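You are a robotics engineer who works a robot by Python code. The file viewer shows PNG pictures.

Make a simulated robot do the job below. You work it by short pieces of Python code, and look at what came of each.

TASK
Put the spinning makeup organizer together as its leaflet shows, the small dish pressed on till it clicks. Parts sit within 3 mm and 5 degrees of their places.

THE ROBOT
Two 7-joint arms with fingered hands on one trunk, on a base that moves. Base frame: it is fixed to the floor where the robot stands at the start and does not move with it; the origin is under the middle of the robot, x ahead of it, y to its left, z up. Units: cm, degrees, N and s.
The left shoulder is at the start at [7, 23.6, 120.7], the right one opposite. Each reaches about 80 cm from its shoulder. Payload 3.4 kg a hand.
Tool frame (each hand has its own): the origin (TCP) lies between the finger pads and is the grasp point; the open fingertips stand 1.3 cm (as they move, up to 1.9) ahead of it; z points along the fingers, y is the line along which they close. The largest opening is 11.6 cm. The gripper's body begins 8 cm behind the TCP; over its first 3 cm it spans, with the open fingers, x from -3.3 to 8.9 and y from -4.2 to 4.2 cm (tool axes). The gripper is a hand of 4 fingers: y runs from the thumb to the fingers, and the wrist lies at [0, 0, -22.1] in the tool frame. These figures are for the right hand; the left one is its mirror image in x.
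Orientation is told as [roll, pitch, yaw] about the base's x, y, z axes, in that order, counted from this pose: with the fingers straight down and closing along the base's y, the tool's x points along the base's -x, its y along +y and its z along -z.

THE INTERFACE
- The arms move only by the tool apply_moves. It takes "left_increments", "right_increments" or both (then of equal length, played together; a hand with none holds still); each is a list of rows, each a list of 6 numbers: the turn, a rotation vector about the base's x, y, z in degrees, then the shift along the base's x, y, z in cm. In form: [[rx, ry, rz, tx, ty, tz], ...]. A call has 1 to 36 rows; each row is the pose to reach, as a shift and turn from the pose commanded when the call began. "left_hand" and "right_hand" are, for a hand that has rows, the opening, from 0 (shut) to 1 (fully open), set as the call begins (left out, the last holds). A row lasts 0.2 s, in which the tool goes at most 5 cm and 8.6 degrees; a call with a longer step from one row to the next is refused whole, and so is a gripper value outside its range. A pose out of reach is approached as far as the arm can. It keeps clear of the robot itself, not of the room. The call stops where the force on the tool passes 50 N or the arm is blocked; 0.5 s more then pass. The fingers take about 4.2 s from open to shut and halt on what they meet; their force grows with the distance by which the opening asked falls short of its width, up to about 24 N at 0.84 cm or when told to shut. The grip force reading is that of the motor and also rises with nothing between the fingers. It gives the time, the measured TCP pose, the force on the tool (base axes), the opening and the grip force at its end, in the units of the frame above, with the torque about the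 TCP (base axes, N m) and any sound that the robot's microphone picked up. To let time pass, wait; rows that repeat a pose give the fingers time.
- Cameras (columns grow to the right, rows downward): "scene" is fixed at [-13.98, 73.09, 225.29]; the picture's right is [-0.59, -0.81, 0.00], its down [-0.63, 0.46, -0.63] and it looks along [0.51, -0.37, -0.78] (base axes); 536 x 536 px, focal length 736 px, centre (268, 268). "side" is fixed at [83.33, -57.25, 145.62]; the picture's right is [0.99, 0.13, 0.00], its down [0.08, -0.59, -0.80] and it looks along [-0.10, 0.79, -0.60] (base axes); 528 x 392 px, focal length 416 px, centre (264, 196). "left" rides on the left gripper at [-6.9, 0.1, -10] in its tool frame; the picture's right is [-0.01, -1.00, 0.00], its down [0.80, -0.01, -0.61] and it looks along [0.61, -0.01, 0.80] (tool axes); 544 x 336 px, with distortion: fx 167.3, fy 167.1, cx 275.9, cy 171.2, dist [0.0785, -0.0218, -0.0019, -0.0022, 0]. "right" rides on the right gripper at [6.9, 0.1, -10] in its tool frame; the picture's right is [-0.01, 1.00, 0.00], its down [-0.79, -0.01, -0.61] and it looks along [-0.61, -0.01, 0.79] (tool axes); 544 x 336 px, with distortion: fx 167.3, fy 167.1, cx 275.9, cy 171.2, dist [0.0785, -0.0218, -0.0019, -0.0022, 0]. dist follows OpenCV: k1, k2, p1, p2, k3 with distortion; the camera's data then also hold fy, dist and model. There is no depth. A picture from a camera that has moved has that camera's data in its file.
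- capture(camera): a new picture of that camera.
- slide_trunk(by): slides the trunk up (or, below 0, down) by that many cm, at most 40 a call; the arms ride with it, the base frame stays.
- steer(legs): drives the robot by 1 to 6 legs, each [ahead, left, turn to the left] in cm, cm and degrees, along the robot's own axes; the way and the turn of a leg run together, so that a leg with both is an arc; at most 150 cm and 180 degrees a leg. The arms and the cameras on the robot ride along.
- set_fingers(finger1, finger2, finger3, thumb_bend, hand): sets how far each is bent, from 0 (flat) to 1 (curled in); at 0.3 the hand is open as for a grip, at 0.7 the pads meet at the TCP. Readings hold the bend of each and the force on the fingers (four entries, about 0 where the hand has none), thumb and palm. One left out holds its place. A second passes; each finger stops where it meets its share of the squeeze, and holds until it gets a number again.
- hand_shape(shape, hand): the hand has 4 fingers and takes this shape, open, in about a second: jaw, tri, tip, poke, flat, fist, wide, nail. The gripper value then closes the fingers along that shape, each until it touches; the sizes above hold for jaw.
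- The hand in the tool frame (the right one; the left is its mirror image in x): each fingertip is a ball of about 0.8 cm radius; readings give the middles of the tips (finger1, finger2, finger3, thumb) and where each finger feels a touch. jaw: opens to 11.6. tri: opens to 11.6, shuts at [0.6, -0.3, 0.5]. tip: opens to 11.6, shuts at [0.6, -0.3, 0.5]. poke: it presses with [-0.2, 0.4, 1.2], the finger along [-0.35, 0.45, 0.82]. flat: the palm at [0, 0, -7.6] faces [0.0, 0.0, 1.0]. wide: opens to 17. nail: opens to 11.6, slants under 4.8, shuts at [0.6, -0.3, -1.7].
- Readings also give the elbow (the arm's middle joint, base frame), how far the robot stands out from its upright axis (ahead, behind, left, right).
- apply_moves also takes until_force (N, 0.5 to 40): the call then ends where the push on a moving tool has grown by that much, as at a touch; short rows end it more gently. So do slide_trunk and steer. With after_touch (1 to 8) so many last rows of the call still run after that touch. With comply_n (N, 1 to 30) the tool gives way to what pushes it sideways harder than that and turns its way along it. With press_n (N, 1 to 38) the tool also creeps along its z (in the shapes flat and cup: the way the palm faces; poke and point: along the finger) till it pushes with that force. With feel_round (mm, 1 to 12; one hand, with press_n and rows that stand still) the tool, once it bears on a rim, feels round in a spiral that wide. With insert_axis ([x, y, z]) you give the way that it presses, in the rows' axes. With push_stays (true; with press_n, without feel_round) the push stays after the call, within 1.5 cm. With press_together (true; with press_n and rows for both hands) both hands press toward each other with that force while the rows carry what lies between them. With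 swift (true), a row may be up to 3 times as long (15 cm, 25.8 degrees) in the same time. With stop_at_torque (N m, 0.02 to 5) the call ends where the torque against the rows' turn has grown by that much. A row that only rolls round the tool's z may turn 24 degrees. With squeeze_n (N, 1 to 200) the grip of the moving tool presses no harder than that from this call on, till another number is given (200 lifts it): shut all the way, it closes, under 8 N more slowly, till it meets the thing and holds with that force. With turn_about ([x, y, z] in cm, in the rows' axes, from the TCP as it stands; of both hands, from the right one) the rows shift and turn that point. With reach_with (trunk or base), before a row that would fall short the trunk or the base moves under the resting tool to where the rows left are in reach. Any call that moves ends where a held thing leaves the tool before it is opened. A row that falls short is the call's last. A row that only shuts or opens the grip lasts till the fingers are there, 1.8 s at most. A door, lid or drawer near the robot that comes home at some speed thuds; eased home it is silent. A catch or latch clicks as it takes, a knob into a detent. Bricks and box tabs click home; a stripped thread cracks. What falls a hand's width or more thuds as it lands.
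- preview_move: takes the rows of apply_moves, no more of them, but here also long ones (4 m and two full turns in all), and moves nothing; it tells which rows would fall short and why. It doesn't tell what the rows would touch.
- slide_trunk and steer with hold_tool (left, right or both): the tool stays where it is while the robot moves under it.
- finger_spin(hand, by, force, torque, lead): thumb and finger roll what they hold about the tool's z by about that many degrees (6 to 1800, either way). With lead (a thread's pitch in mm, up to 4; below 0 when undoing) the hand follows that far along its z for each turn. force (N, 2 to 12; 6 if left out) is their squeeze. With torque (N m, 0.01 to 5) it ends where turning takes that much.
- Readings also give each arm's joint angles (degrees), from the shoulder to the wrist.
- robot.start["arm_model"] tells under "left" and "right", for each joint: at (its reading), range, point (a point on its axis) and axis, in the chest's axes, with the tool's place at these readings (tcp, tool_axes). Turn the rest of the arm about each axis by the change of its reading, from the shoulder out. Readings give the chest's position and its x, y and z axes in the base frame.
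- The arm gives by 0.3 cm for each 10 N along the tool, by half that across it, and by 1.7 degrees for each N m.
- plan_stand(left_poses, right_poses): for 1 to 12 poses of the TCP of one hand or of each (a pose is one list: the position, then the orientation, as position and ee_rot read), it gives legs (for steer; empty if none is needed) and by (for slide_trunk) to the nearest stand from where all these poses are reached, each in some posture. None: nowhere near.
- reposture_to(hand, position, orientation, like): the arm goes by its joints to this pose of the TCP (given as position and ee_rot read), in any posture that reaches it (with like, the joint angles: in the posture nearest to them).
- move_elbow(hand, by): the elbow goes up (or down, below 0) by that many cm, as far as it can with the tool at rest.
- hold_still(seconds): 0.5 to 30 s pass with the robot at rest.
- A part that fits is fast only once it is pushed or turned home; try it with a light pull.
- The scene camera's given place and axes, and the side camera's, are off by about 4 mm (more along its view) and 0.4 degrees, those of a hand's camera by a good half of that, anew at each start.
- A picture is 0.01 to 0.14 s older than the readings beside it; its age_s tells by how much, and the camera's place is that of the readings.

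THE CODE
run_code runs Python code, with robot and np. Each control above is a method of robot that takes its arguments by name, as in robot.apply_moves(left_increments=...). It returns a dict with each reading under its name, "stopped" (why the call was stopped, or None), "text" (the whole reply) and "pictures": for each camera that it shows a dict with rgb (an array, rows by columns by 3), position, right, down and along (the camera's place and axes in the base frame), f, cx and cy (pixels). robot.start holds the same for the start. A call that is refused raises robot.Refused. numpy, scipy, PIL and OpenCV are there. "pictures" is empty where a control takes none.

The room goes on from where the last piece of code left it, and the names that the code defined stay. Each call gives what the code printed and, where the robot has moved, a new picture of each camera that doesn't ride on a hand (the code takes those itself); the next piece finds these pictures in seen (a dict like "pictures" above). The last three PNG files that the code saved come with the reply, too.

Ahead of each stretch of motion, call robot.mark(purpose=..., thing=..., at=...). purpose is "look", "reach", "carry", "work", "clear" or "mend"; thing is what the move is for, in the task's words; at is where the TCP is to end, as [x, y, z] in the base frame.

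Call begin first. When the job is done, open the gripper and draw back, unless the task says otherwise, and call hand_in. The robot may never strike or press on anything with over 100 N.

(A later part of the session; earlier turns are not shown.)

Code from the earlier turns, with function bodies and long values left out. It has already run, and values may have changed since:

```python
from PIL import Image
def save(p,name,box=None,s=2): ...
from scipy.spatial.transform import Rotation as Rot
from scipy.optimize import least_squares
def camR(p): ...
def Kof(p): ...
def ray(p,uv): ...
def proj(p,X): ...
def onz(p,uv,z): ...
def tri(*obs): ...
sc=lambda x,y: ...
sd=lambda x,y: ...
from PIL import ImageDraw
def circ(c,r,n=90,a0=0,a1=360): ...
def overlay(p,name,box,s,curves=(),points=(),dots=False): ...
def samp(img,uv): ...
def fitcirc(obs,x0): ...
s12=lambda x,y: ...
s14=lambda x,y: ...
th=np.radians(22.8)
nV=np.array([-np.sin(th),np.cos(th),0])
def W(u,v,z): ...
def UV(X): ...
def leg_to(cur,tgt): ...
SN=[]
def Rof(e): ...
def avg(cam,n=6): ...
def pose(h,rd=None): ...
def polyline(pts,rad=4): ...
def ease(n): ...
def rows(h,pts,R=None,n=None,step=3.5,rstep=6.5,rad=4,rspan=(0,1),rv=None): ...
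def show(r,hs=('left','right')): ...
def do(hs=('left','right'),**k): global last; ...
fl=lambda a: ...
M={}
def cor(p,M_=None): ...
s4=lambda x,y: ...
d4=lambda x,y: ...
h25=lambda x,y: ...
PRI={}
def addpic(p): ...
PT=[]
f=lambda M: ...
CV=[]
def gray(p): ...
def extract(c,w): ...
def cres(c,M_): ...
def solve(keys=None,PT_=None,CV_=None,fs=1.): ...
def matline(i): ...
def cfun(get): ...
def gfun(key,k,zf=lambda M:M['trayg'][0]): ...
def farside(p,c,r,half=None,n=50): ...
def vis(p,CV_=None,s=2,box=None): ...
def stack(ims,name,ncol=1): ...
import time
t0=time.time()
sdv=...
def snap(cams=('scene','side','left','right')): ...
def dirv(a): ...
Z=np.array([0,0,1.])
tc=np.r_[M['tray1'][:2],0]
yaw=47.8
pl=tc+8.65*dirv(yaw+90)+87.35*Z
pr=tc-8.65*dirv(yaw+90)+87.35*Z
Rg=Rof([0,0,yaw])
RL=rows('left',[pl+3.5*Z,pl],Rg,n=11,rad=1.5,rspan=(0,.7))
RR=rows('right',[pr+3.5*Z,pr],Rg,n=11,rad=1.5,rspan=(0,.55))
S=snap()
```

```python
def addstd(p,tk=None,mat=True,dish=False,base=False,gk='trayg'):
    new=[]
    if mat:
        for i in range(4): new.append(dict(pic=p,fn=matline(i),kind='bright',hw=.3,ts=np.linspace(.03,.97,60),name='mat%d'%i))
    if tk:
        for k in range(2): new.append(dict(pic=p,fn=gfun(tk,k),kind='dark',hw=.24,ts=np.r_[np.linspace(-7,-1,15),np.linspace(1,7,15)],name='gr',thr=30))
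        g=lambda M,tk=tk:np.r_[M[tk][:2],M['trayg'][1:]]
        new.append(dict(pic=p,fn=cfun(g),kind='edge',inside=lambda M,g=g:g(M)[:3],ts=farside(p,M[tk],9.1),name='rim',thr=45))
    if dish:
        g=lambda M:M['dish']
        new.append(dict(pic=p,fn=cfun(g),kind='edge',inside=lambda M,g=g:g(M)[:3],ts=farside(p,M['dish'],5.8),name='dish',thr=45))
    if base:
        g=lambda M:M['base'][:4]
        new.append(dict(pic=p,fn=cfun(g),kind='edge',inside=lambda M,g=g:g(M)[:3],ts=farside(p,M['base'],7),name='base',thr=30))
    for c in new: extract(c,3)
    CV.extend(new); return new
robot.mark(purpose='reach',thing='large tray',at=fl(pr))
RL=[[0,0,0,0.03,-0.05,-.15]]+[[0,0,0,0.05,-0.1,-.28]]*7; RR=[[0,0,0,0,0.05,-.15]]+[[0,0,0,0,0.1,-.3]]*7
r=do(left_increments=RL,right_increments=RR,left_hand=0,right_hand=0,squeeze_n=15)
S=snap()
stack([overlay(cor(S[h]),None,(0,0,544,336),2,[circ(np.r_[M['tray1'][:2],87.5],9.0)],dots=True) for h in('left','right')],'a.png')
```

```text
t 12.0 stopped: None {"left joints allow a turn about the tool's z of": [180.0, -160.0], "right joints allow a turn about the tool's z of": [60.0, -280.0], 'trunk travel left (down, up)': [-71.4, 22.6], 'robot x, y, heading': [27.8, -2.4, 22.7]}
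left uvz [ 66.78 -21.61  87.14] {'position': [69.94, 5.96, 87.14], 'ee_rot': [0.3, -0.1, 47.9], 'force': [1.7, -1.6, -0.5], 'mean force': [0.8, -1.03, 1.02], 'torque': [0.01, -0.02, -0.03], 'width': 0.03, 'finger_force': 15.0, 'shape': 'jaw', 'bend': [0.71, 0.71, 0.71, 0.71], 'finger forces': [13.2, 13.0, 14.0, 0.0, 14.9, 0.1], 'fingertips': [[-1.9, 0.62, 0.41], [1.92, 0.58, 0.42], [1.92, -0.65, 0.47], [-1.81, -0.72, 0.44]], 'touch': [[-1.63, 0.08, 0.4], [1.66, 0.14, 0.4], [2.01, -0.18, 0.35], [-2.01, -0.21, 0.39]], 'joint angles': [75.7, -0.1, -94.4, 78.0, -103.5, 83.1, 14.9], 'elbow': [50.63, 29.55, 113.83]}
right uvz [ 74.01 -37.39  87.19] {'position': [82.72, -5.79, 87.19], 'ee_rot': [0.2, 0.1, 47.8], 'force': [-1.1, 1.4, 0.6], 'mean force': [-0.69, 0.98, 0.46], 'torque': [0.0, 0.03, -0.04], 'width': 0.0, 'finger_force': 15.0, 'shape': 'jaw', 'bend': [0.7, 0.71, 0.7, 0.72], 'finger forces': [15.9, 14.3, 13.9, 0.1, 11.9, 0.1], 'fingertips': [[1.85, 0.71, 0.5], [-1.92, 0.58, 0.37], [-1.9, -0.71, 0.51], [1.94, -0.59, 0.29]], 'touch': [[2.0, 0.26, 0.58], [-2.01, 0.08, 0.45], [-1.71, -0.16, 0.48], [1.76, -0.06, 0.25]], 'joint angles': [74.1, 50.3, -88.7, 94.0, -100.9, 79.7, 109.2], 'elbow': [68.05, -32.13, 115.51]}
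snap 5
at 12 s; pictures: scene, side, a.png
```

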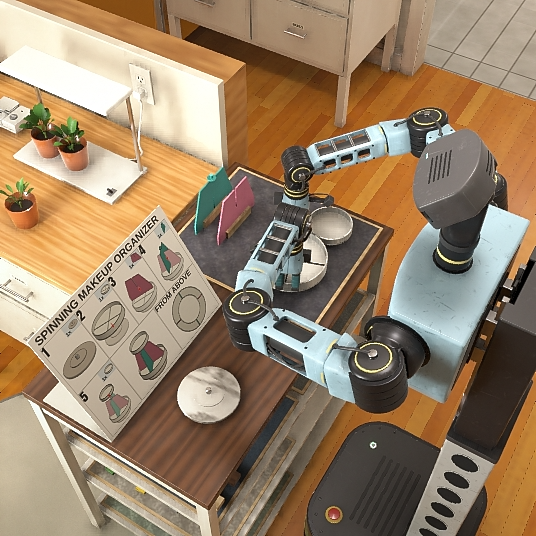

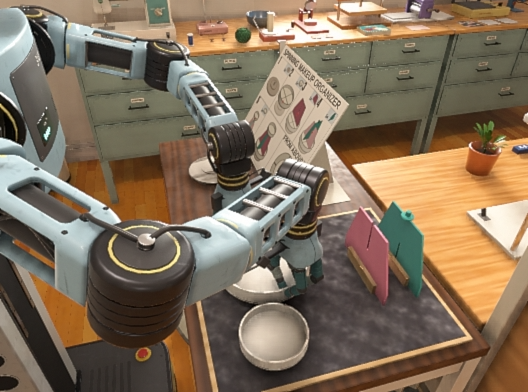

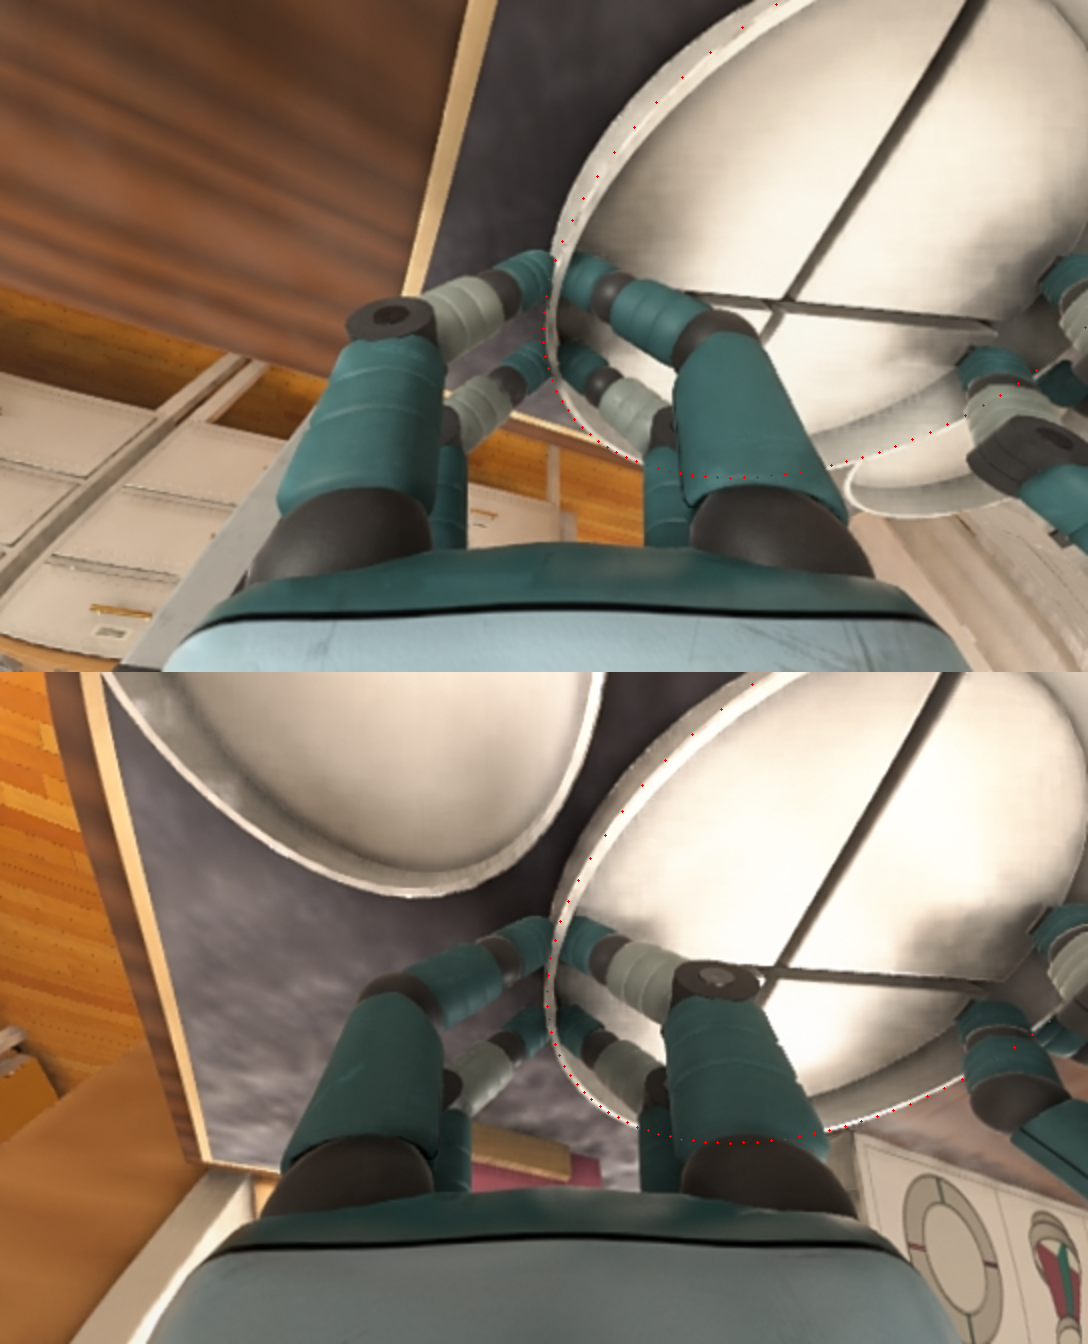

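```python
def rows2(c0,pts,dyaw=0,n=20,rad=3,rspan=(0,1)):
    L=polyline([c0]+list(pts),rad); s=np.r_[0,np.cumsum(np.linalg.norm(np.diff(L,axis=0),axis=1))]
    e=ease(n); C=np.stack([np.interp(e*s[-1],s,L[:,i]) for i in range(3)],1)
    A=np.clip((e-rspan[0])/(rspan[1]-rspan[0]),0,1)*dyaw; out=[]
    for h in('left','right'):
        p0,_=pose(h)
        out.append([[0,0,float(a),*fl(c+Rot.from_euler('z',a,degrees=True).apply(p0-c0)-p0)] for c,a in zip(C,A)])
    return out
bc=np.r_[M['base'][:2],0]
RL,RR=rows2(tc,[tc+5.5*Z,bc+5.5*Z,bc+3.3*Z],-25,n=26,rspan=(.12,.9))
print(robot.preview_move(left_increments=RL,right_increments=RR)['text'])
robot.mark(purpose='carry',thing='large tray',at=fl(bc-8.65*nV+88*Z))
r=do(left_increments=RL,right_increments=RR)
S=snap()
stack([overlay(cor(S[h]),None,(0,0,544,336),2,[circ(bc+90.8*Z,9.0)],dots=True) for h in('left','right')],'a.png')
```

```text
every row is in reach
left fingertips at the last pose, as now bent (base frame): [[56.4, 45.4, 90.0], [52.9, 43.9, 90.0], [53.4, 42.7, 90.0], [56.8, 44.1, 90.0]]
right fingertips at the last pose, as now bent (base frame): [[59.5, 28.1, 90.0], [63.0, 29.4, 90.1], [63.5, 28.3, 90.0], [60.0, 26.9, 90.2]]
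t 17.7 stopped: None {"left joints allow a turn about the tool's z of": [120.0, -220.0], "right joints allow a turn about the tool's z of": [10.0, -330.0], 'trunk travel left (down, up)': [-71.4, 22.6], 'robot x, y, heading': [27.81, -2.4, 22.7]}
left uvz [67.65 19.68 90.51] {'position': [54.74, 44.36, 90.51], 'ee_rot': [-0.1, 0.1, 23.1], 'force': [-1.2, 3.2, -1.7], 'torque': [-0.02, -0.03, 0.02], 'width': 0.0, 'finger_force': 15.2, 'shape': 'jaw', 'bend': [0.71, 0.71, 0.71, 0.7], 'finger forces': [15.6, 13.7, 12.7, 0.1, 13.4, 0.0], 'fingertips': [[-1.85, 0.73, 0.43], [1.92, 0.58, 0.42], [1.92, -0.65, 0.47], [-1.93, -0.59, 0.43]], 'touch': [[-1.71, 0.2, 0.39], [1.64, 0.22, 0.41], [2.07, -0.13, 0.43], [-1.94, -0.12, 0.35]], 'joint angles': [76.7, 73.4, -89.3, 110.9, -98.0, 80.2, -51.2], 'elbow': [25.06, 49.45, 118.18]}
right uvz [67.66  2.43 90.57] {'position': [61.43, 28.46, 90.57], 'ee_rot': [-0.1, 0.1, 22.7], 'force': [1.7, -2.8, -1.4], 'torque': [0.0, 0.06, -0.01], 'width': 0.0, 'finger_force': 14.9, 'shape': 'jaw', 'bend': [0.71, 0.71, 0.7, 0.72], 'finger forces': [13.9, 13.2, 16.0, 0.0, 14.1, 0.0], 'fingertips': [[1.81, 0.63, 0.46], [-1.91, 0.47, 0.41], [-1.96, -0.83, 0.52], [1.82, -0.59, 0.45]], 'touch': [[1.99, 0.18, 0.5], [-2.0, -0.03, 0.41], [-1.65, -0.33, 0.5], [1.7, -0.18, 0.37]], 'joint angles': [76.3, -17.5, -88.3, 56.3, -104.2, 87.7, 163.7], 'elbow': [61.56, -2.01, 114.81]}
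snap 6
at 18 s; pictures: scene, side, a.png
```

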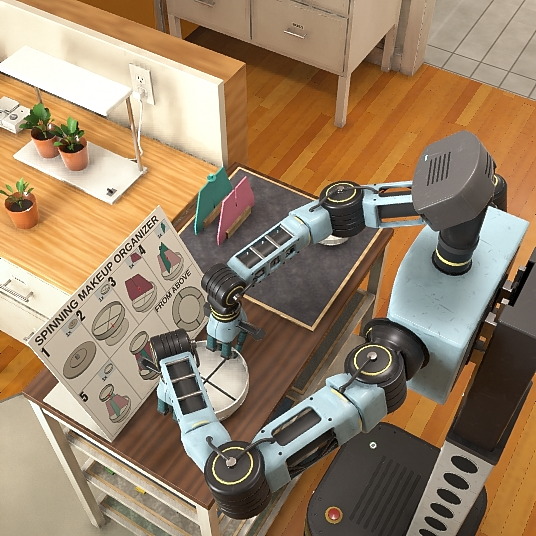

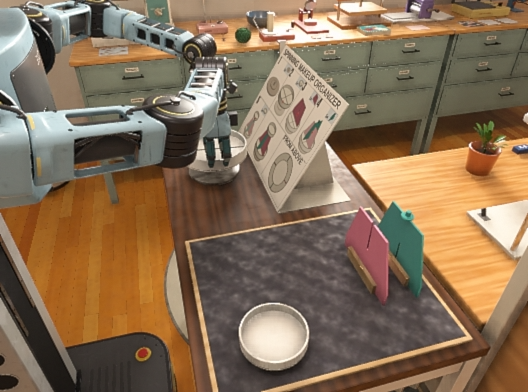

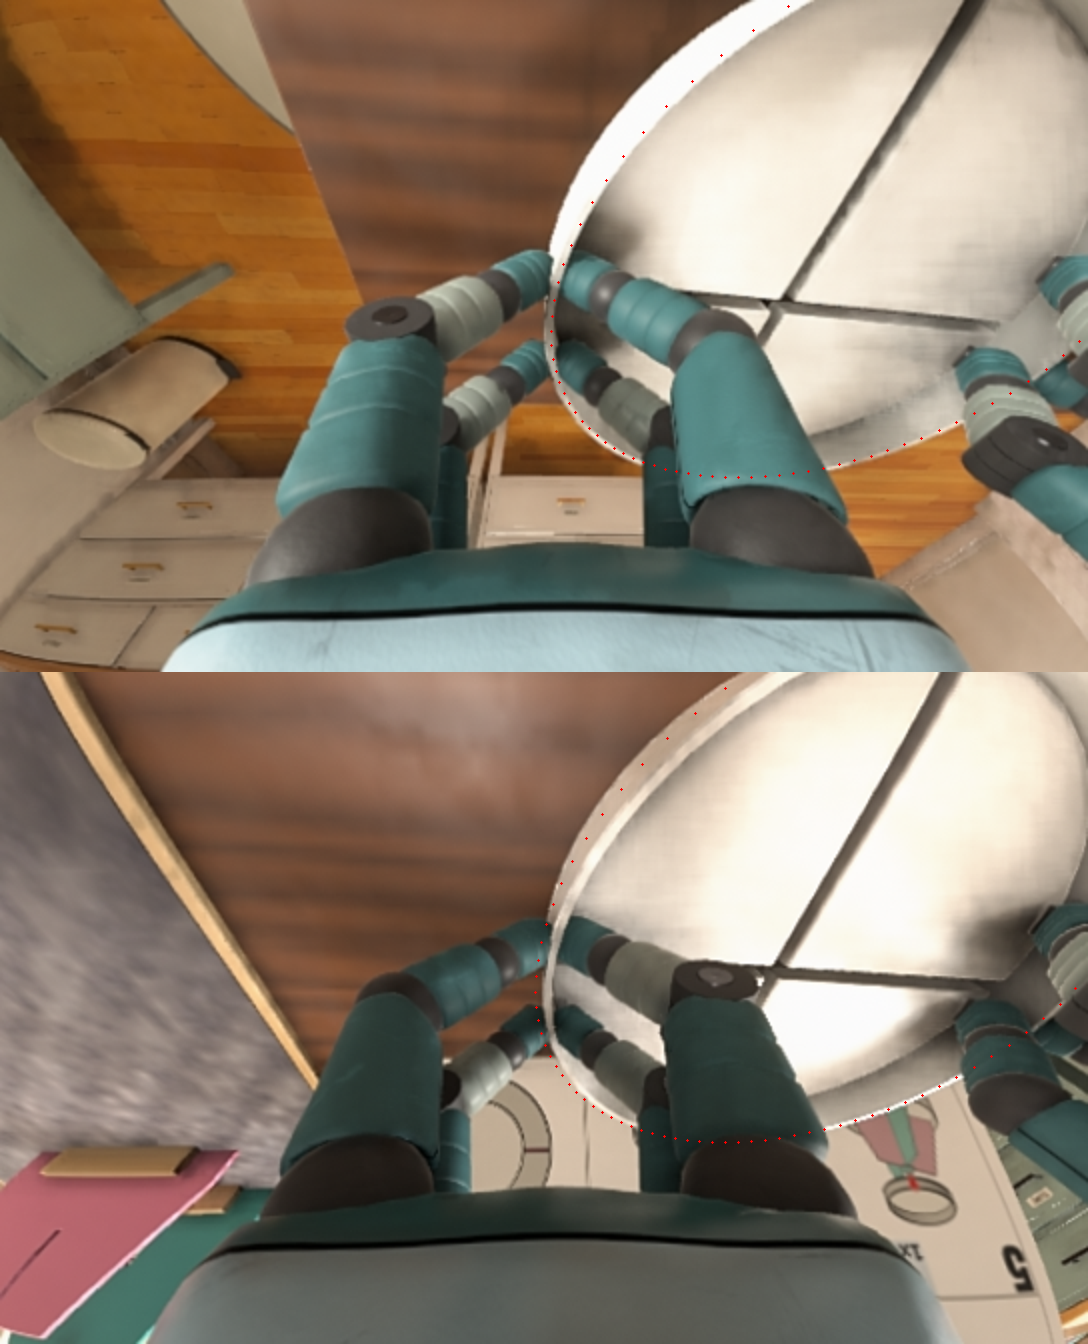

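```python
for h in('left','right'): addstd(SN[4][h],'tray1',dish=(h=='right'))
addstd(SN[4]['scene'],None,mat=False,base=True)
addstd(SN[6]['scene'],None); addstd(SN[6]['right'],None)
def T6(x): return x[:3],Rot.from_euler('ZYX',x[3:6],degrees=True).as_matrix()
def obj(key,loc):
    def f(M,t):
        o,R=T6(M[key]); return o+loc(M,t)@R.T
    return f
def traycv(p,key,w=3):
    new=[]
    for k in range(2): new.append(dict(pic=p,fn=obj(key,lambda M,t,k=k:np.outer(t,np.eye(3)[k])),kind='dark',hw=.24,ts=np.r_[np.linspace(-7.5,-1,18),np.linspace(1,7.5,18)],name='gr',thr=30))
    new.append(dict(pic=p,fn=obj(key,cfun(lambda M:[0,0,M['trayg'][1]-M['trayg'][0],M['trayg'][2]])),kind='edge',inside=lambda M:M[key][:3],ts=farside(p,M[key],9)-np.radians(M[key][3]),name='rim',thr=40))
    for c in new: extract(c,w)
    return new
M['tray2']=np.r_[bc[:2],89.1,16.8,0,0]
for cam in['scene','left','right']: CV.extend(traycv(SN[6][cam],'tray2',4))
for w in [2.5,1.5]:
    sdv=solve()
    for c in CV: extract(c,w)
sdv=solve()
for k in M:
    if k[0]!='p' or k[1] in '46': print(k,M[k],sdv[k])
for cam in ['scene','left','right']:
    keep=M['tray2'].copy(); PRI['tray2']=(keep,np.array([5,5,.01,5,.01,.01]))
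    solve(['tray2'],[],[c for c in CV if c['pic'] is SN[6][cam] and c['name'] in('gr','rim')]); print(cam,M['tray2']); M['tray2']=keep; del PRI['tray2']
stack([vis(SN[6]['left']),vis(SN[6]['right'])],'a.png')
vis(SN[6]['scene'],None,8,(160,330,270,430)).save('b.png')
b=M['base']
overlay(cor(SN[6]['side']),'c.png',(175,120,260,195),12,[circ(b[:3],b[3]),circ([b[0],b[1],82.5],b[3]),circ(M['tray2'][:3]+1.7*Z,9)],dots=True)
```

```text
c_scene [ 0.16  0.04  0.01 -0.04 -0.1   0.06] [0.07 0.07 0.07 0.23 0.23 0.21]
b_scene [0.06] [0.07]
c_side [0.09 0.26 0.05 0.1  0.21 0.12] [0.07 0.08 0.07 0.12 0.12 0.11]
b_side [0.2] [0.07]
c_left [-0.03  0.15 -0.08 -0.12 -0.09  0.2 ] [0.08 0.07 0.07 0.04 0.05 0.06]
b_left [0.04] [0.1]
c_right [ 0.11 -0.05  0.3  -0.15  0.3  -0.08] [0.05 0.06 0.06 0.04 0.05 0.06]
b_right [0.19] [0.09]
leaf [77.25 20.07 82.55] [0.06 0.06 0.11]
leaf2 [60.8 59.1 82.2] [50. 50. 50.]
base [58.35 36.2  83.24  6.87 85.04] [0.05 0.04 0.07 0.03 0.09]
tray0 [80.06  4.17 42.5 ] [0.03 0.04 0.12]
tray1 [76.39  0.09 41.72] [0.03 0.03 0.1 ]
trayg [85.8  87.55  8.98] [0.05 0.05 0.01]
dish [ 80.05 -15.43  86.12   5.78] [0.04 0.04 0.06 0.02]
mat [ 56.87 101.01 -53.13 -15.9   82.76  -0.18] [0.05 0.06 0.1  0.09 0.06 0.07]
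p4left [ 0.03 -0.04 -0.01 -0.06 -0.03  0.04] [0.07 0.07 0.07 0.03 0.03 0.03]
p4right [-0.11  0.03  0.07  0.04  0.05  0.04] [0.06 0.05 0.05 0.03 0.03 0.02]
p6left [ 0.03  0.01 -0.02  0.04 -0.01  0.01] [0.07 0.07 0.08 0.03 0.03 0.03]
p6right [ 0.15 -0.03  0.12 -0.01 -0.02 -0.03] [0.06 0.06 0.06 0.03 0.03 0.03]
tray2 [58.33 36.44 89.13 16.85  0.59 -0.4 ] [0.04 0.04 0.06 0.13 0.15 0.15]
scene [58.33 36.44 89.13 16.87  0.59 -0.4 ]
left [58.33 36.44 89.14 16.82  0.59 -0.4 ]
right [58.33 36.43 89.14 16.81  0.59 -0.4 ]
at 18 s; pictures: a.png, b.png, c.png
```

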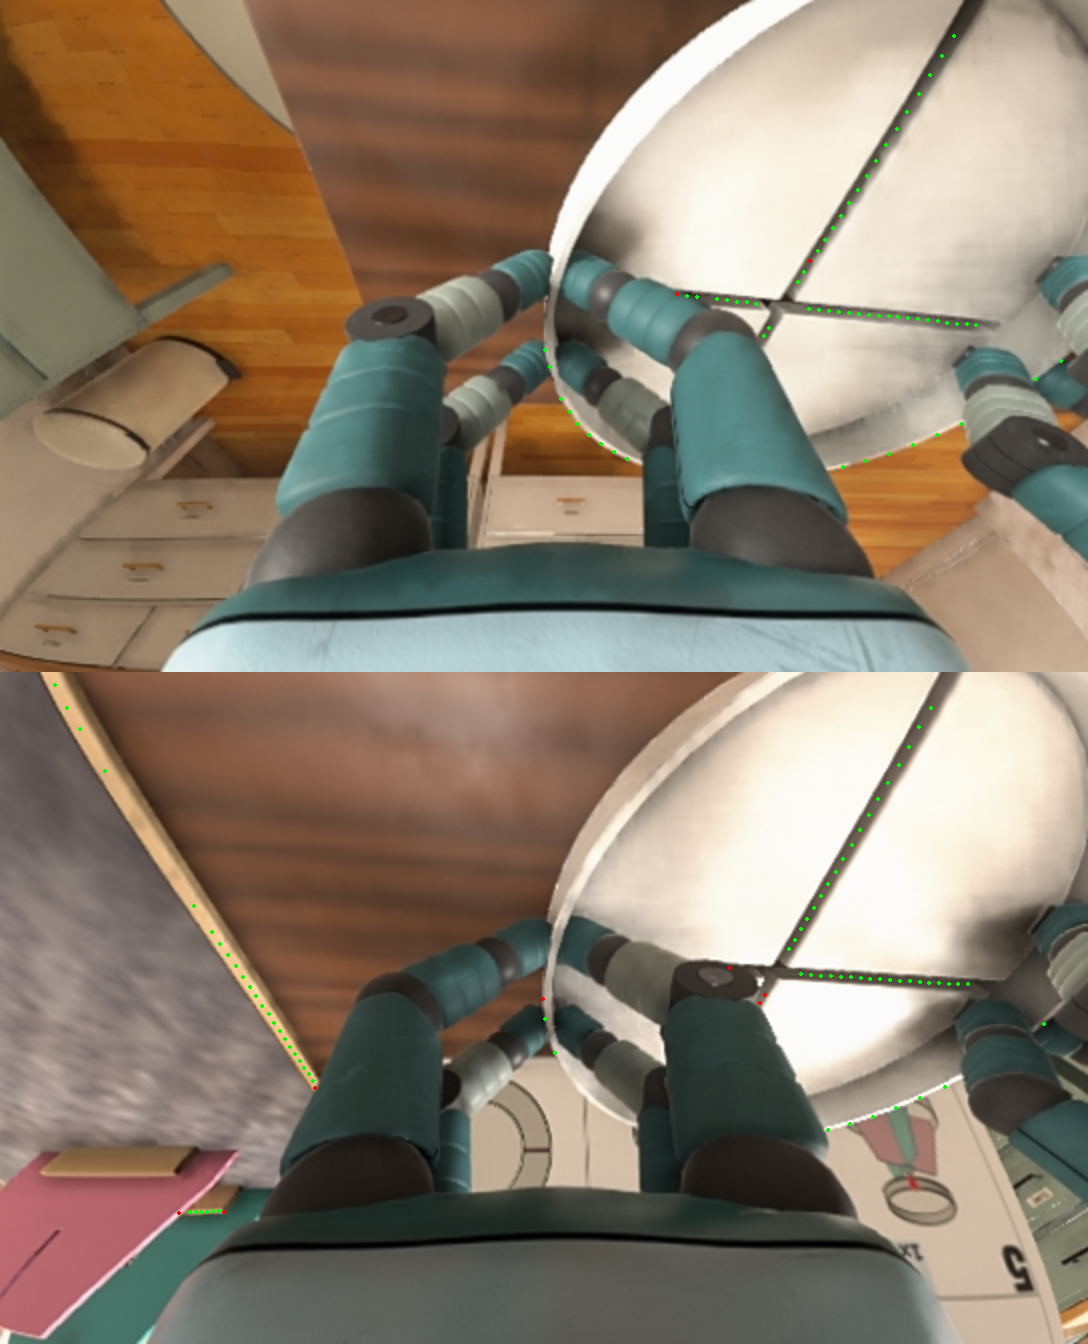

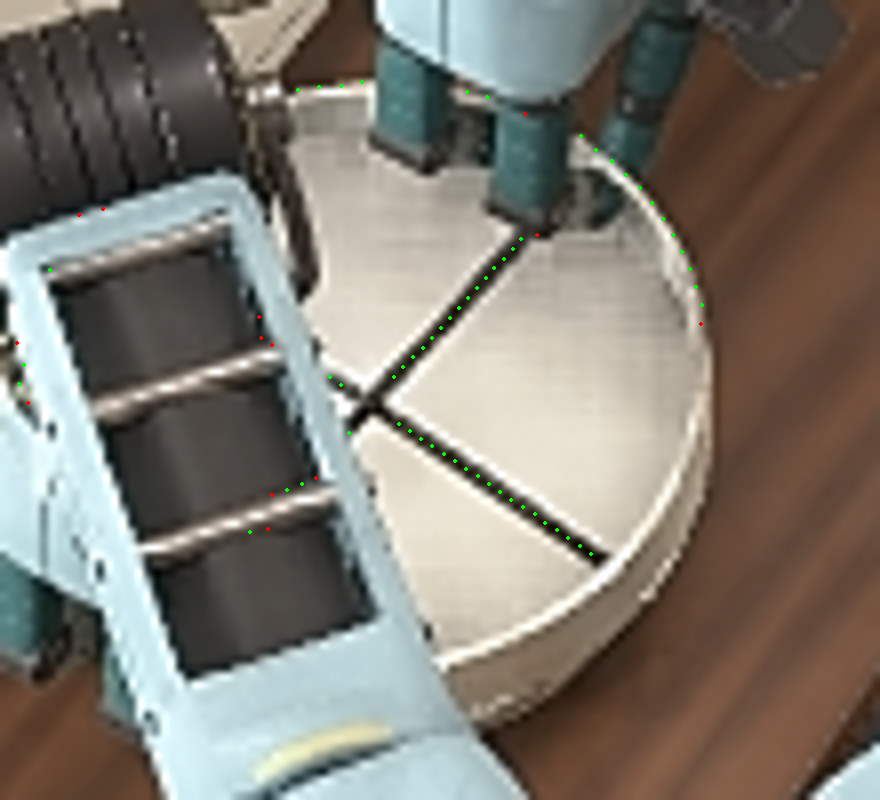

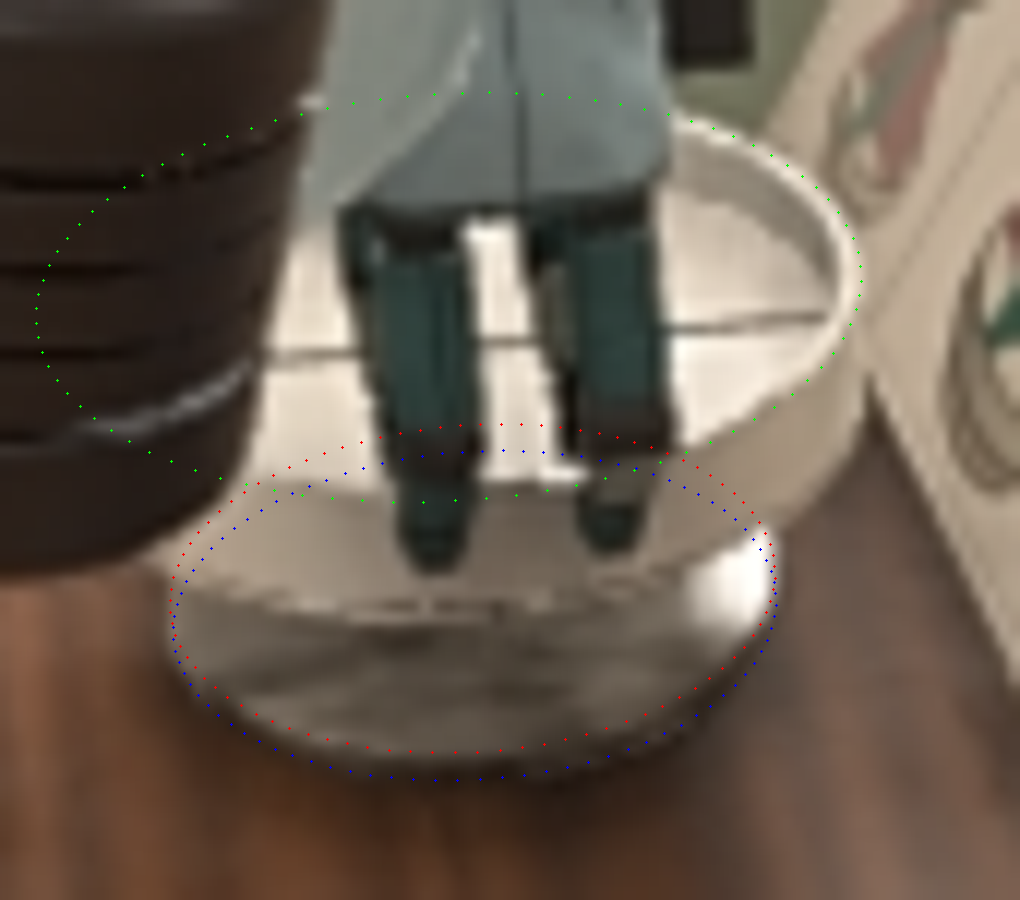

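```python
dx,dy=0.04,-0.22
Rw=[[0,0,0,dx*.6,dy*.6,-.2],[0,0,0,dx,dy,-.5]]+[[0,0,0,dx,dy,-float(z)] for z in np.arange(.75,3.3,.25)]
r=do(left_increments=Rw,right_increments=Rw,until_force=5)
print(r['text'][:300])
```

```text
t 19.7 stopped: stopped in row 8 (left hand): the force on the tool changed by as much as was asked; the commanded pose now lies on the row's line, as far along as the tool got {"left joints allow a turn about the tool's z of": [120.0, -220.0], "right joints allow a turn about the tool's z of": [10.0, -330.0], 'trunk travel left (down, up)': [-71.5, 22.5], 'robot x, y, heading': [27.81, -2.39, 22.7]}
left uvz [67.62 19.33 89.14] {'position': [54.85, 44.02, 89.14], 'ee_rot': [-0.2, 0.0, 23.2], 'force': [-0.3, -0.6, -1.4], 'torque': [0.03, -0.01, 0.01], 'width': 0.0, 'finger_force': 15.2, 'shape': 'jaw', 'bend': [0.71, 0.71, 0.71, 0.71], 'finger forces': [15.3, 12.7, 13.5, 0.0, 14.6, 0.0], 'fingertips': [[-1.85, 0.73, 0.43], [1.92, 0.58, 0.42], [1.92, -0.65, 0.47], [-1.93, -0.59, 0.43]], 'touch': [[-1.67, 0.2, 0.39], [1.69, 0.08, 0.41], [1.99, -0.27, 0.46], [-1.96, -0.13, 0.43]], 'joint angles': [75.1, 72.6, -89.8, 110.5, -99.3, 78.4, -50.5], 'elbow': [25.45, 49.41, 117.68]}
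right uvz [67.62  2.19 89.14] {'position': [61.49, 28.22, 89.14], 'ee_rot': [0.0, 0.0, 22.7], 'force': [0.0, 1.5, -2.7], 'torque': [0.0, 0.02, -0.01], 'width': 0.0, 'finger_force': 15.0, 'shape': 'jaw', 'bend': [0.71, 0.71, 0.7, 0.72], 'finger forces': [15.6, 13.7, 15.0, 0.0, 12.2, 0.0], 'fingertips': [[1.9, 0.7, 0.41], [-1.93, 0.59, 0.42], [-1.95, -0.71, 0.49], [1.82, -0.59, 0.45]], 'touch': [[2.04, 0.24, 0.41], [-1.97, 0.09, 0.44], [-1.59, -0.14, 0.5], [1.7, -0.18, 0.45]], 'joint angles': [75.0, -16.7, -89.4, 56.9, -104.9, 86.2, 163.7], 'elbow': [62.17, -2.49, 114.34]}
time_s: 19.7
left_position: [54.85, 44.02, 89.14]
left_ee_rot: [-0.2, 0.0, 23.2]
left_force: [-0.3, -0.6, -1.4]
left_torque: [0.03, -0.01, 0.01]
left_width: 0.0
left_finger_force: 15.2
left_shape: jaw
left_bend: [0.71, 0.71, 0.71, 0.71]
left_finger forces: [15.3, 12.7, 13.5, 0.0, 14.6, 0.0]
left_fin
at 20 s; pictures: scene, side
```

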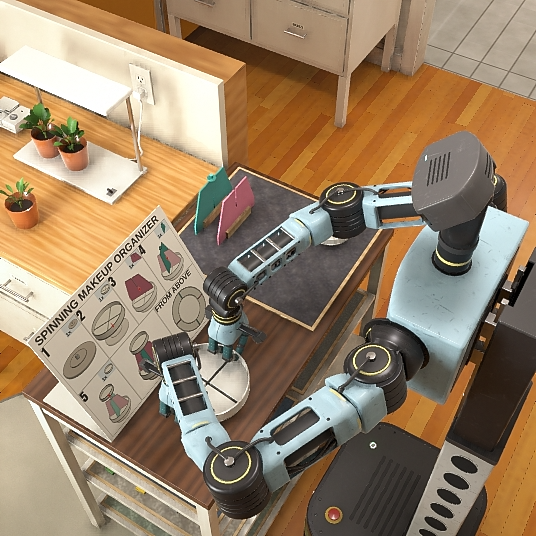

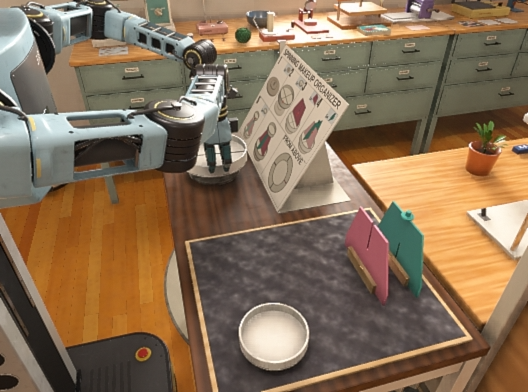

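```python
Rw=[[0,0,0,0,0,-float(z)] for z in np.arange(.2,1.9,.2)]
r=do(left_increments=Rw,right_increments=Rw,until_force=6)
```

```text
t 21.8 stopped: stopped in row 8 (right hand): the force on the tool changed by as much as was asked; the commanded pose now lies on the row's line, as far along as the tool got {"left joints allow a turn about the tool's z of": [120.0, -220.0], "right joints allow a turn about the tool's z of": [10.0, -330.0], 'trunk travel left (down, up)': [-71.5, 22.5], 'robot x, y, heading': [27.81, -2.4, 22.7]}
left uvz [67.63 19.38 88.02] {'position': [54.84, 44.07, 88.02], 'ee_rot': [-0.1, 0.0, 22.9], 'force': [0.5, -1.3, 0.3], 'torque': [0.04, -0.03, -0.01], 'width': 0.0, 'finger_force': 15.5, 'shape': 'jaw', 'bend': [0.71, 0.71, 0.71, 0.71], 'finger forces': [14.4, 13.2, 13.5, 0.1, 17.2, 0.0], 'fingertips': [[-1.91, 0.56, 0.45], [1.92, 0.58, 0.42], [1.92, -0.65, 0.47], [-1.93, -0.59, 0.43]], 'touch': [[-1.72, 0.13, 0.42], [1.71, 0.13, 0.28], [2.0, -0.13, 0.37], [-1.95, -0.22, 0.48]], 'joint angles': [74.0, 72.1, -90.2, 109.6, -100.1, 77.1, -50.8], 'elbow': [25.86, 49.31, 117.64]}
right uvz [67.68  2.15 88.02] {'position': [61.56, 28.21, 88.02], 'ee_rot': [-0.1, 0.0, 22.7], 'force': [-0.3, 3.7, -0.7], 'torque': [0.06, 0.01, -0.06], 'width': 0.0, 'finger_force': 14.8, 'shape': 'jaw', 'bend': [0.71, 0.71, 0.7, 0.72], 'finger forces': [17.2, 14.3, 15.0, 0.1, 11.4, 0.0], 'fingertips': [[1.9, 0.7, 0.41], [-1.93, 0.59, 0.42], [-1.95, -0.71, 0.49], [1.82, -0.59, 0.45]], 'touch': [[2.04, 0.21, 0.46], [-2.03, 0.09, 0.36], [-1.67, -0.17, 0.51], [1.72, -0.07, 0.45]], 'joint angles': [74.0, -16.9, -90.2, 56.0, -105.4, 85.1, 163.4], 'elbow': [61.82, -2.45, 113.82]}
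at 22 s; pictures: scene, side
```

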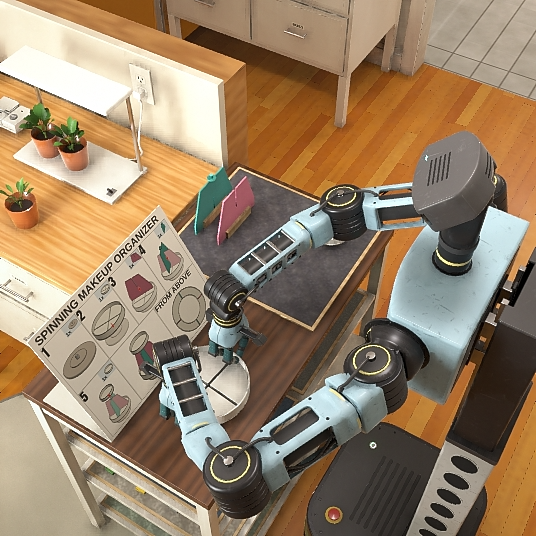

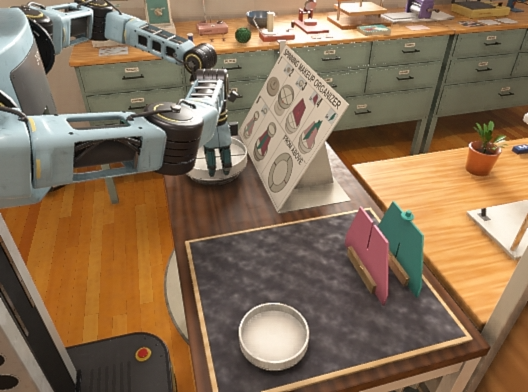

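```python
pl,_=pose('left'); pr,_=pose('right')
robot.mark(purpose='clear',thing='large tray',at=fl(pr+6*Z))
Rw=[[0]*6]*5+[[0,0,0,0,0,z] for z in (.7,2,4,6)]
r=do(left_increments=Rw,right_increments=Rw,left_hand=0.26,right_hand=0.26)
S=snap()
M['tray3']=np.r_[bc[:2],86.65,16.8,0,0]
new=[]
for cam in['scene','left','right']: new+=traycv(S[cam],'tray3',5)
for w in [3,1.5,1.5]:
    solve(['tray3',S['left']['id'],S['right']['id']],[],new)
    for c in new: extract(c,w)
print(M['tray3']); CV.extend(new)
stack([vis(S['left']),vis(S['right'])],'a.png')
```

```text
t 26.1 stopped: None {"left joints allow a turn about the tool's z of": [120.0, -220.0], "right joints allow a turn about the tool's z of": [10.0, -330.0], 'trunk travel left (down, up)': [-71.5, 22.5], 'robot x, y, heading': [27.81, -2.4, 22.7]}
left uvz [67.57 19.   94.2 ] {'position': [54.93, 43.7, 94.2], 'ee_rot': [0.1, 0.0, 23.2], 'force': [0.6, -0.7, 0.2], 'torque': [-0.02, 0.03, -0.01], 'width': 3.09, 'finger_force': 0.0, 'shape': 'jaw', 'bend': [0.6, 0.6, 0.6, 0.6], 'finger forces': [0.1, 0.0, 0.0, 0.0, 0.0, 0.0], 'fingertips': [[-1.9, 2.35, 0.38], [1.92, 2.28, 0.4], [1.86, -2.34, 0.52], [-1.93, -2.29, 0.47]], 'joint angles': [78.9, 73.9, -85.3, 112.9, -95.2, 85.8, -50.3], 'elbow': [24.91, 49.29, 118.8]}
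right uvz [67.43  2.06 94.06] {'position': [61.36, 28.03, 94.06], 'ee_rot': [0.0, 0.0, 23.0], 'force': [-0.1, 0.4, -0.5], 'torque': [0.01, 0.02, -0.03], 'width': 2.98, 'finger_force': 0.1, 'shape': 'jaw', 'bend': [0.59, 0.59, 0.59, 0.6], 'finger forces': [0.0, 0.0, 0.0, 0.0, 0.0, 0.1], 'fingertips': [[1.87, 2.3, 0.51], [-1.86, 2.26, 0.55], [-1.95, -2.35, 0.48], [1.78, -2.27, 0.44]], 'joint angles': [79.5, -15.5, -85.9, 60.8, -102.3, 91.0, 165.5], 'elbow': [62.91, -2.53, 116.18]}
snap 7
[58.39 36.14 86.8  16.69  0.1   0.  ]
at 26 s; pictures: scene, side, a.png
```

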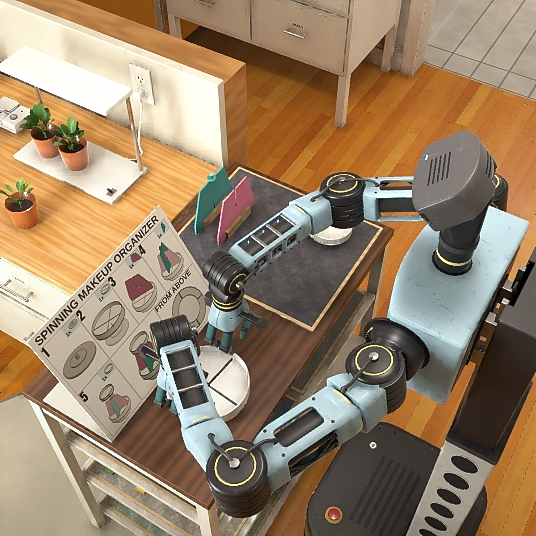

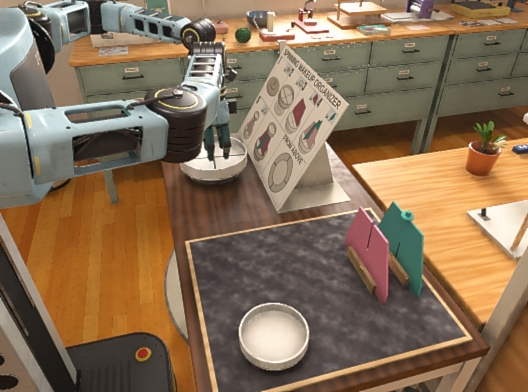

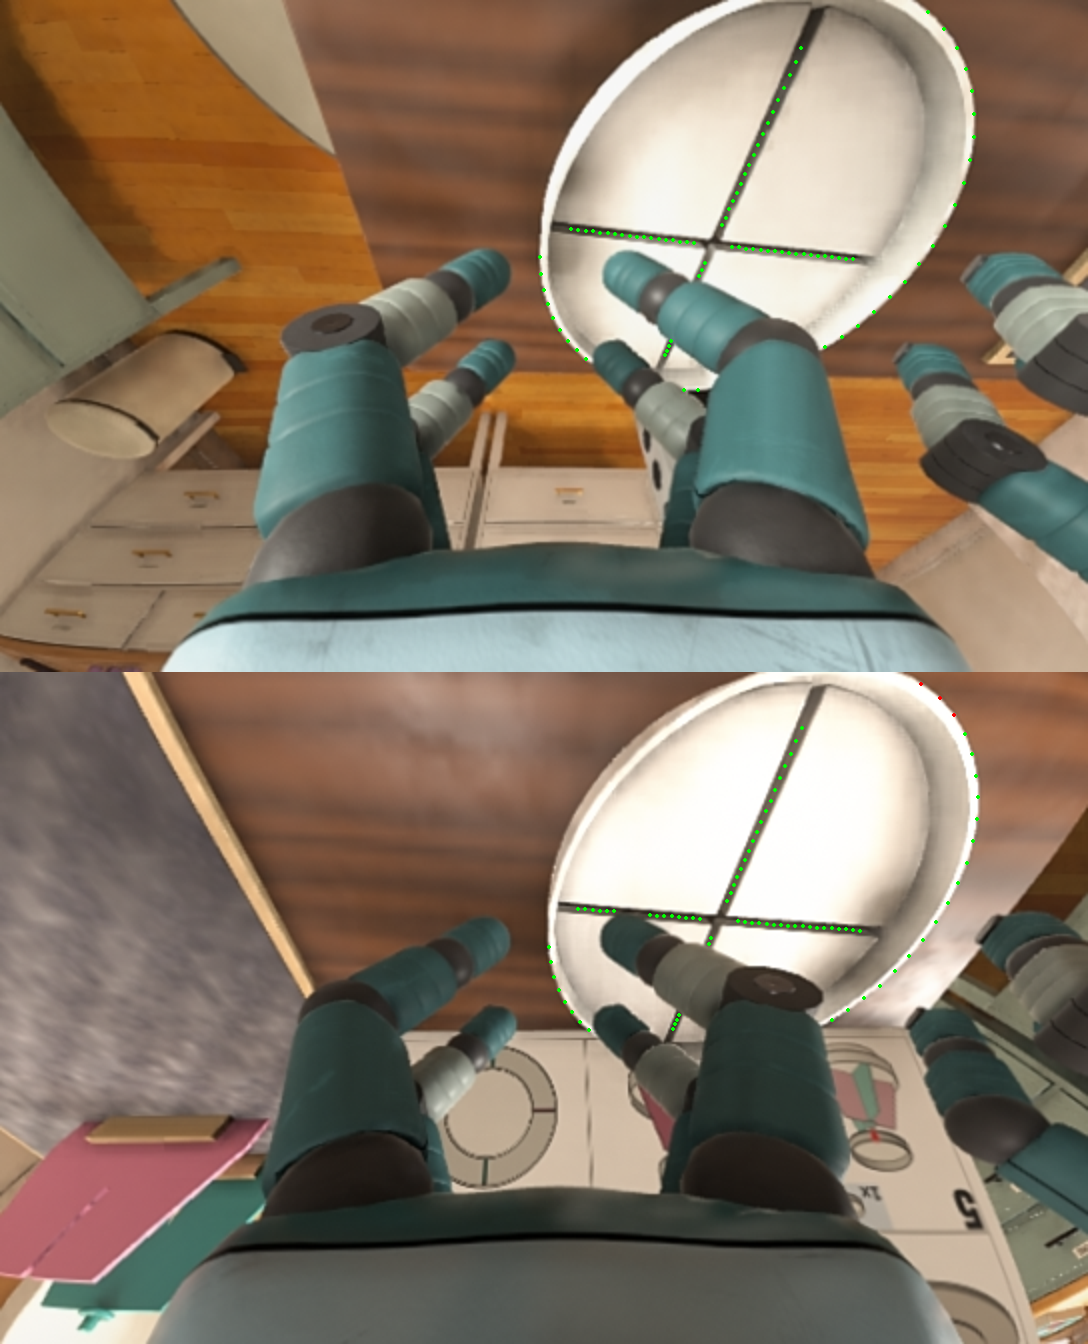

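```python
robot.mark(purpose='reach',thing='pink panel',at=fl(W(90,-34.7,94)))
last=r=robot.slide_trunk(by=8); print(r['stopped'],r['right_position'])
RR=rows('right',[W(80,-34,102.5)],Rof([0,0,112.6]),rstep=7.5)
pv=robot.preview_move(right_increments=RR)['text']; print(pv)
assert pv.startswith('every row')
r=do(('right',),right_increments=RR,right_hand=0.22)
leg=leg_to(r['robot x, y, heading'],[*W(20.8,-19.5,0)[:2],87.8]); print(leg)
last=r=robot.steer(legs=[leg],hold_tool='right'); show(r)
S=snap(('scene','side','right'))
save(S['right'],'c.png',None,2.5)
```

```text
None [61.51, 27.95, 101.94]
every row is in reach
right fingertips at the last pose, as now bent (base frame): [[85.4, -2.9, 102.0], [84.0, 0.6, 102.0], [88.3, 2.3, 102.0], [89.7, -1.1, 102.0]]
t 31.5 stopped: None {"right joints allow a turn about the tool's z of": [130.0, -210.0], 'trunk travel left (down, up)': [-79.5, 14.5], 'robot x, y, heading': [27.81, -2.4, 22.7]}
right uvz [ 80.02 -33.93 102.56] {'position': [86.92, -0.27, 102.56], 'ee_rot': [0.0, -0.1, 112.1], 'force': [0.1, 0.2, -0.8], 'torque': [0.0, -0.03, -0.02], 'width': 2.68, 'finger_force': 0.0, 'shape': 'jaw', 'bend': [0.61, 0.61, 0.61, 0.61], 'finger forces': [0.0, 0.1, 0.0, 0.1, 0.1, 0.0], 'fingertips': [[1.93, 2.13, 0.28], [-1.96, 2.06, 0.42], [-1.86, -2.2, 0.33], [1.8, -2.1, 0.36]], 'joint angles': [82.3, 37.8, -85.4, 78.7, -96.0, 88.6, 41.1], 'elbow': [70.24, -26.14, 125.72]}
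[-7.1698492698096175, -3.5876885375644396, 65.1]
t 41.3 stopped: None {'trunk travel left (down, up)': [-79.5, 14.5], 'robot x, y, heading': [26.76, -9.97, 88.8]}
left uvz [  8.79  32.6  102.16] {'position': [-4.53, 33.46, 102.16], 'ee_rot': [0.0, 0.1, 89.3], 'force': [0.8, 0.2, -0.5], 'torque': [0.03, -0.01, 0.01], 'width': 3.09, 'finger_force': 0.1, 'shape': 'jaw', 'bend': [0.6, 0.6, 0.6, 0.6], 'finger forces': [0.0, 0.0, 0.1, 0.0, 0.1, 0.1], 'fingertips': [[-1.9, 2.35, 0.38], [1.92, 2.28, 0.4], [1.86, -2.34, 0.52], [-1.93, -2.29, 0.47]], 'joint angles': [80.3, 73.7, -87.1, 112.3, -95.0, 85.1, -50.6], 'elbow': [-22.04, 8.62, 127.15]}
right uvz [ 80.26 -32.59 102.69] {'position': [86.62, 1.06, 102.69], 'ee_rot': [0.1, -0.1, 113.6], 'force': [0.3, 0.2, 0.6], 'torque': [0.01, -0.03, 0.0], 'width': 2.68, 'finger_force': 0.1, 'shape': 'jaw', 'bend': [0.61, 0.61, 0.61, 0.61], 'finger forces': [0.1, 0.0, 0.0, 0.1, 0.0, 0.1], 'fingertips': [[1.93, 2.13, 0.28], [-1.96, 2.06, 0.42], [-1.86, -2.2, 0.33], [1.8, -2.1, 0.36]], 'joint angles': [76.1, 140.9, -94.9, 113.4, -85.2, 73.2, 36.4], 'elbow': [69.62, -23.06, 133.29]}
snap 8
at 41 s; pictures: scene, side, c.png
```

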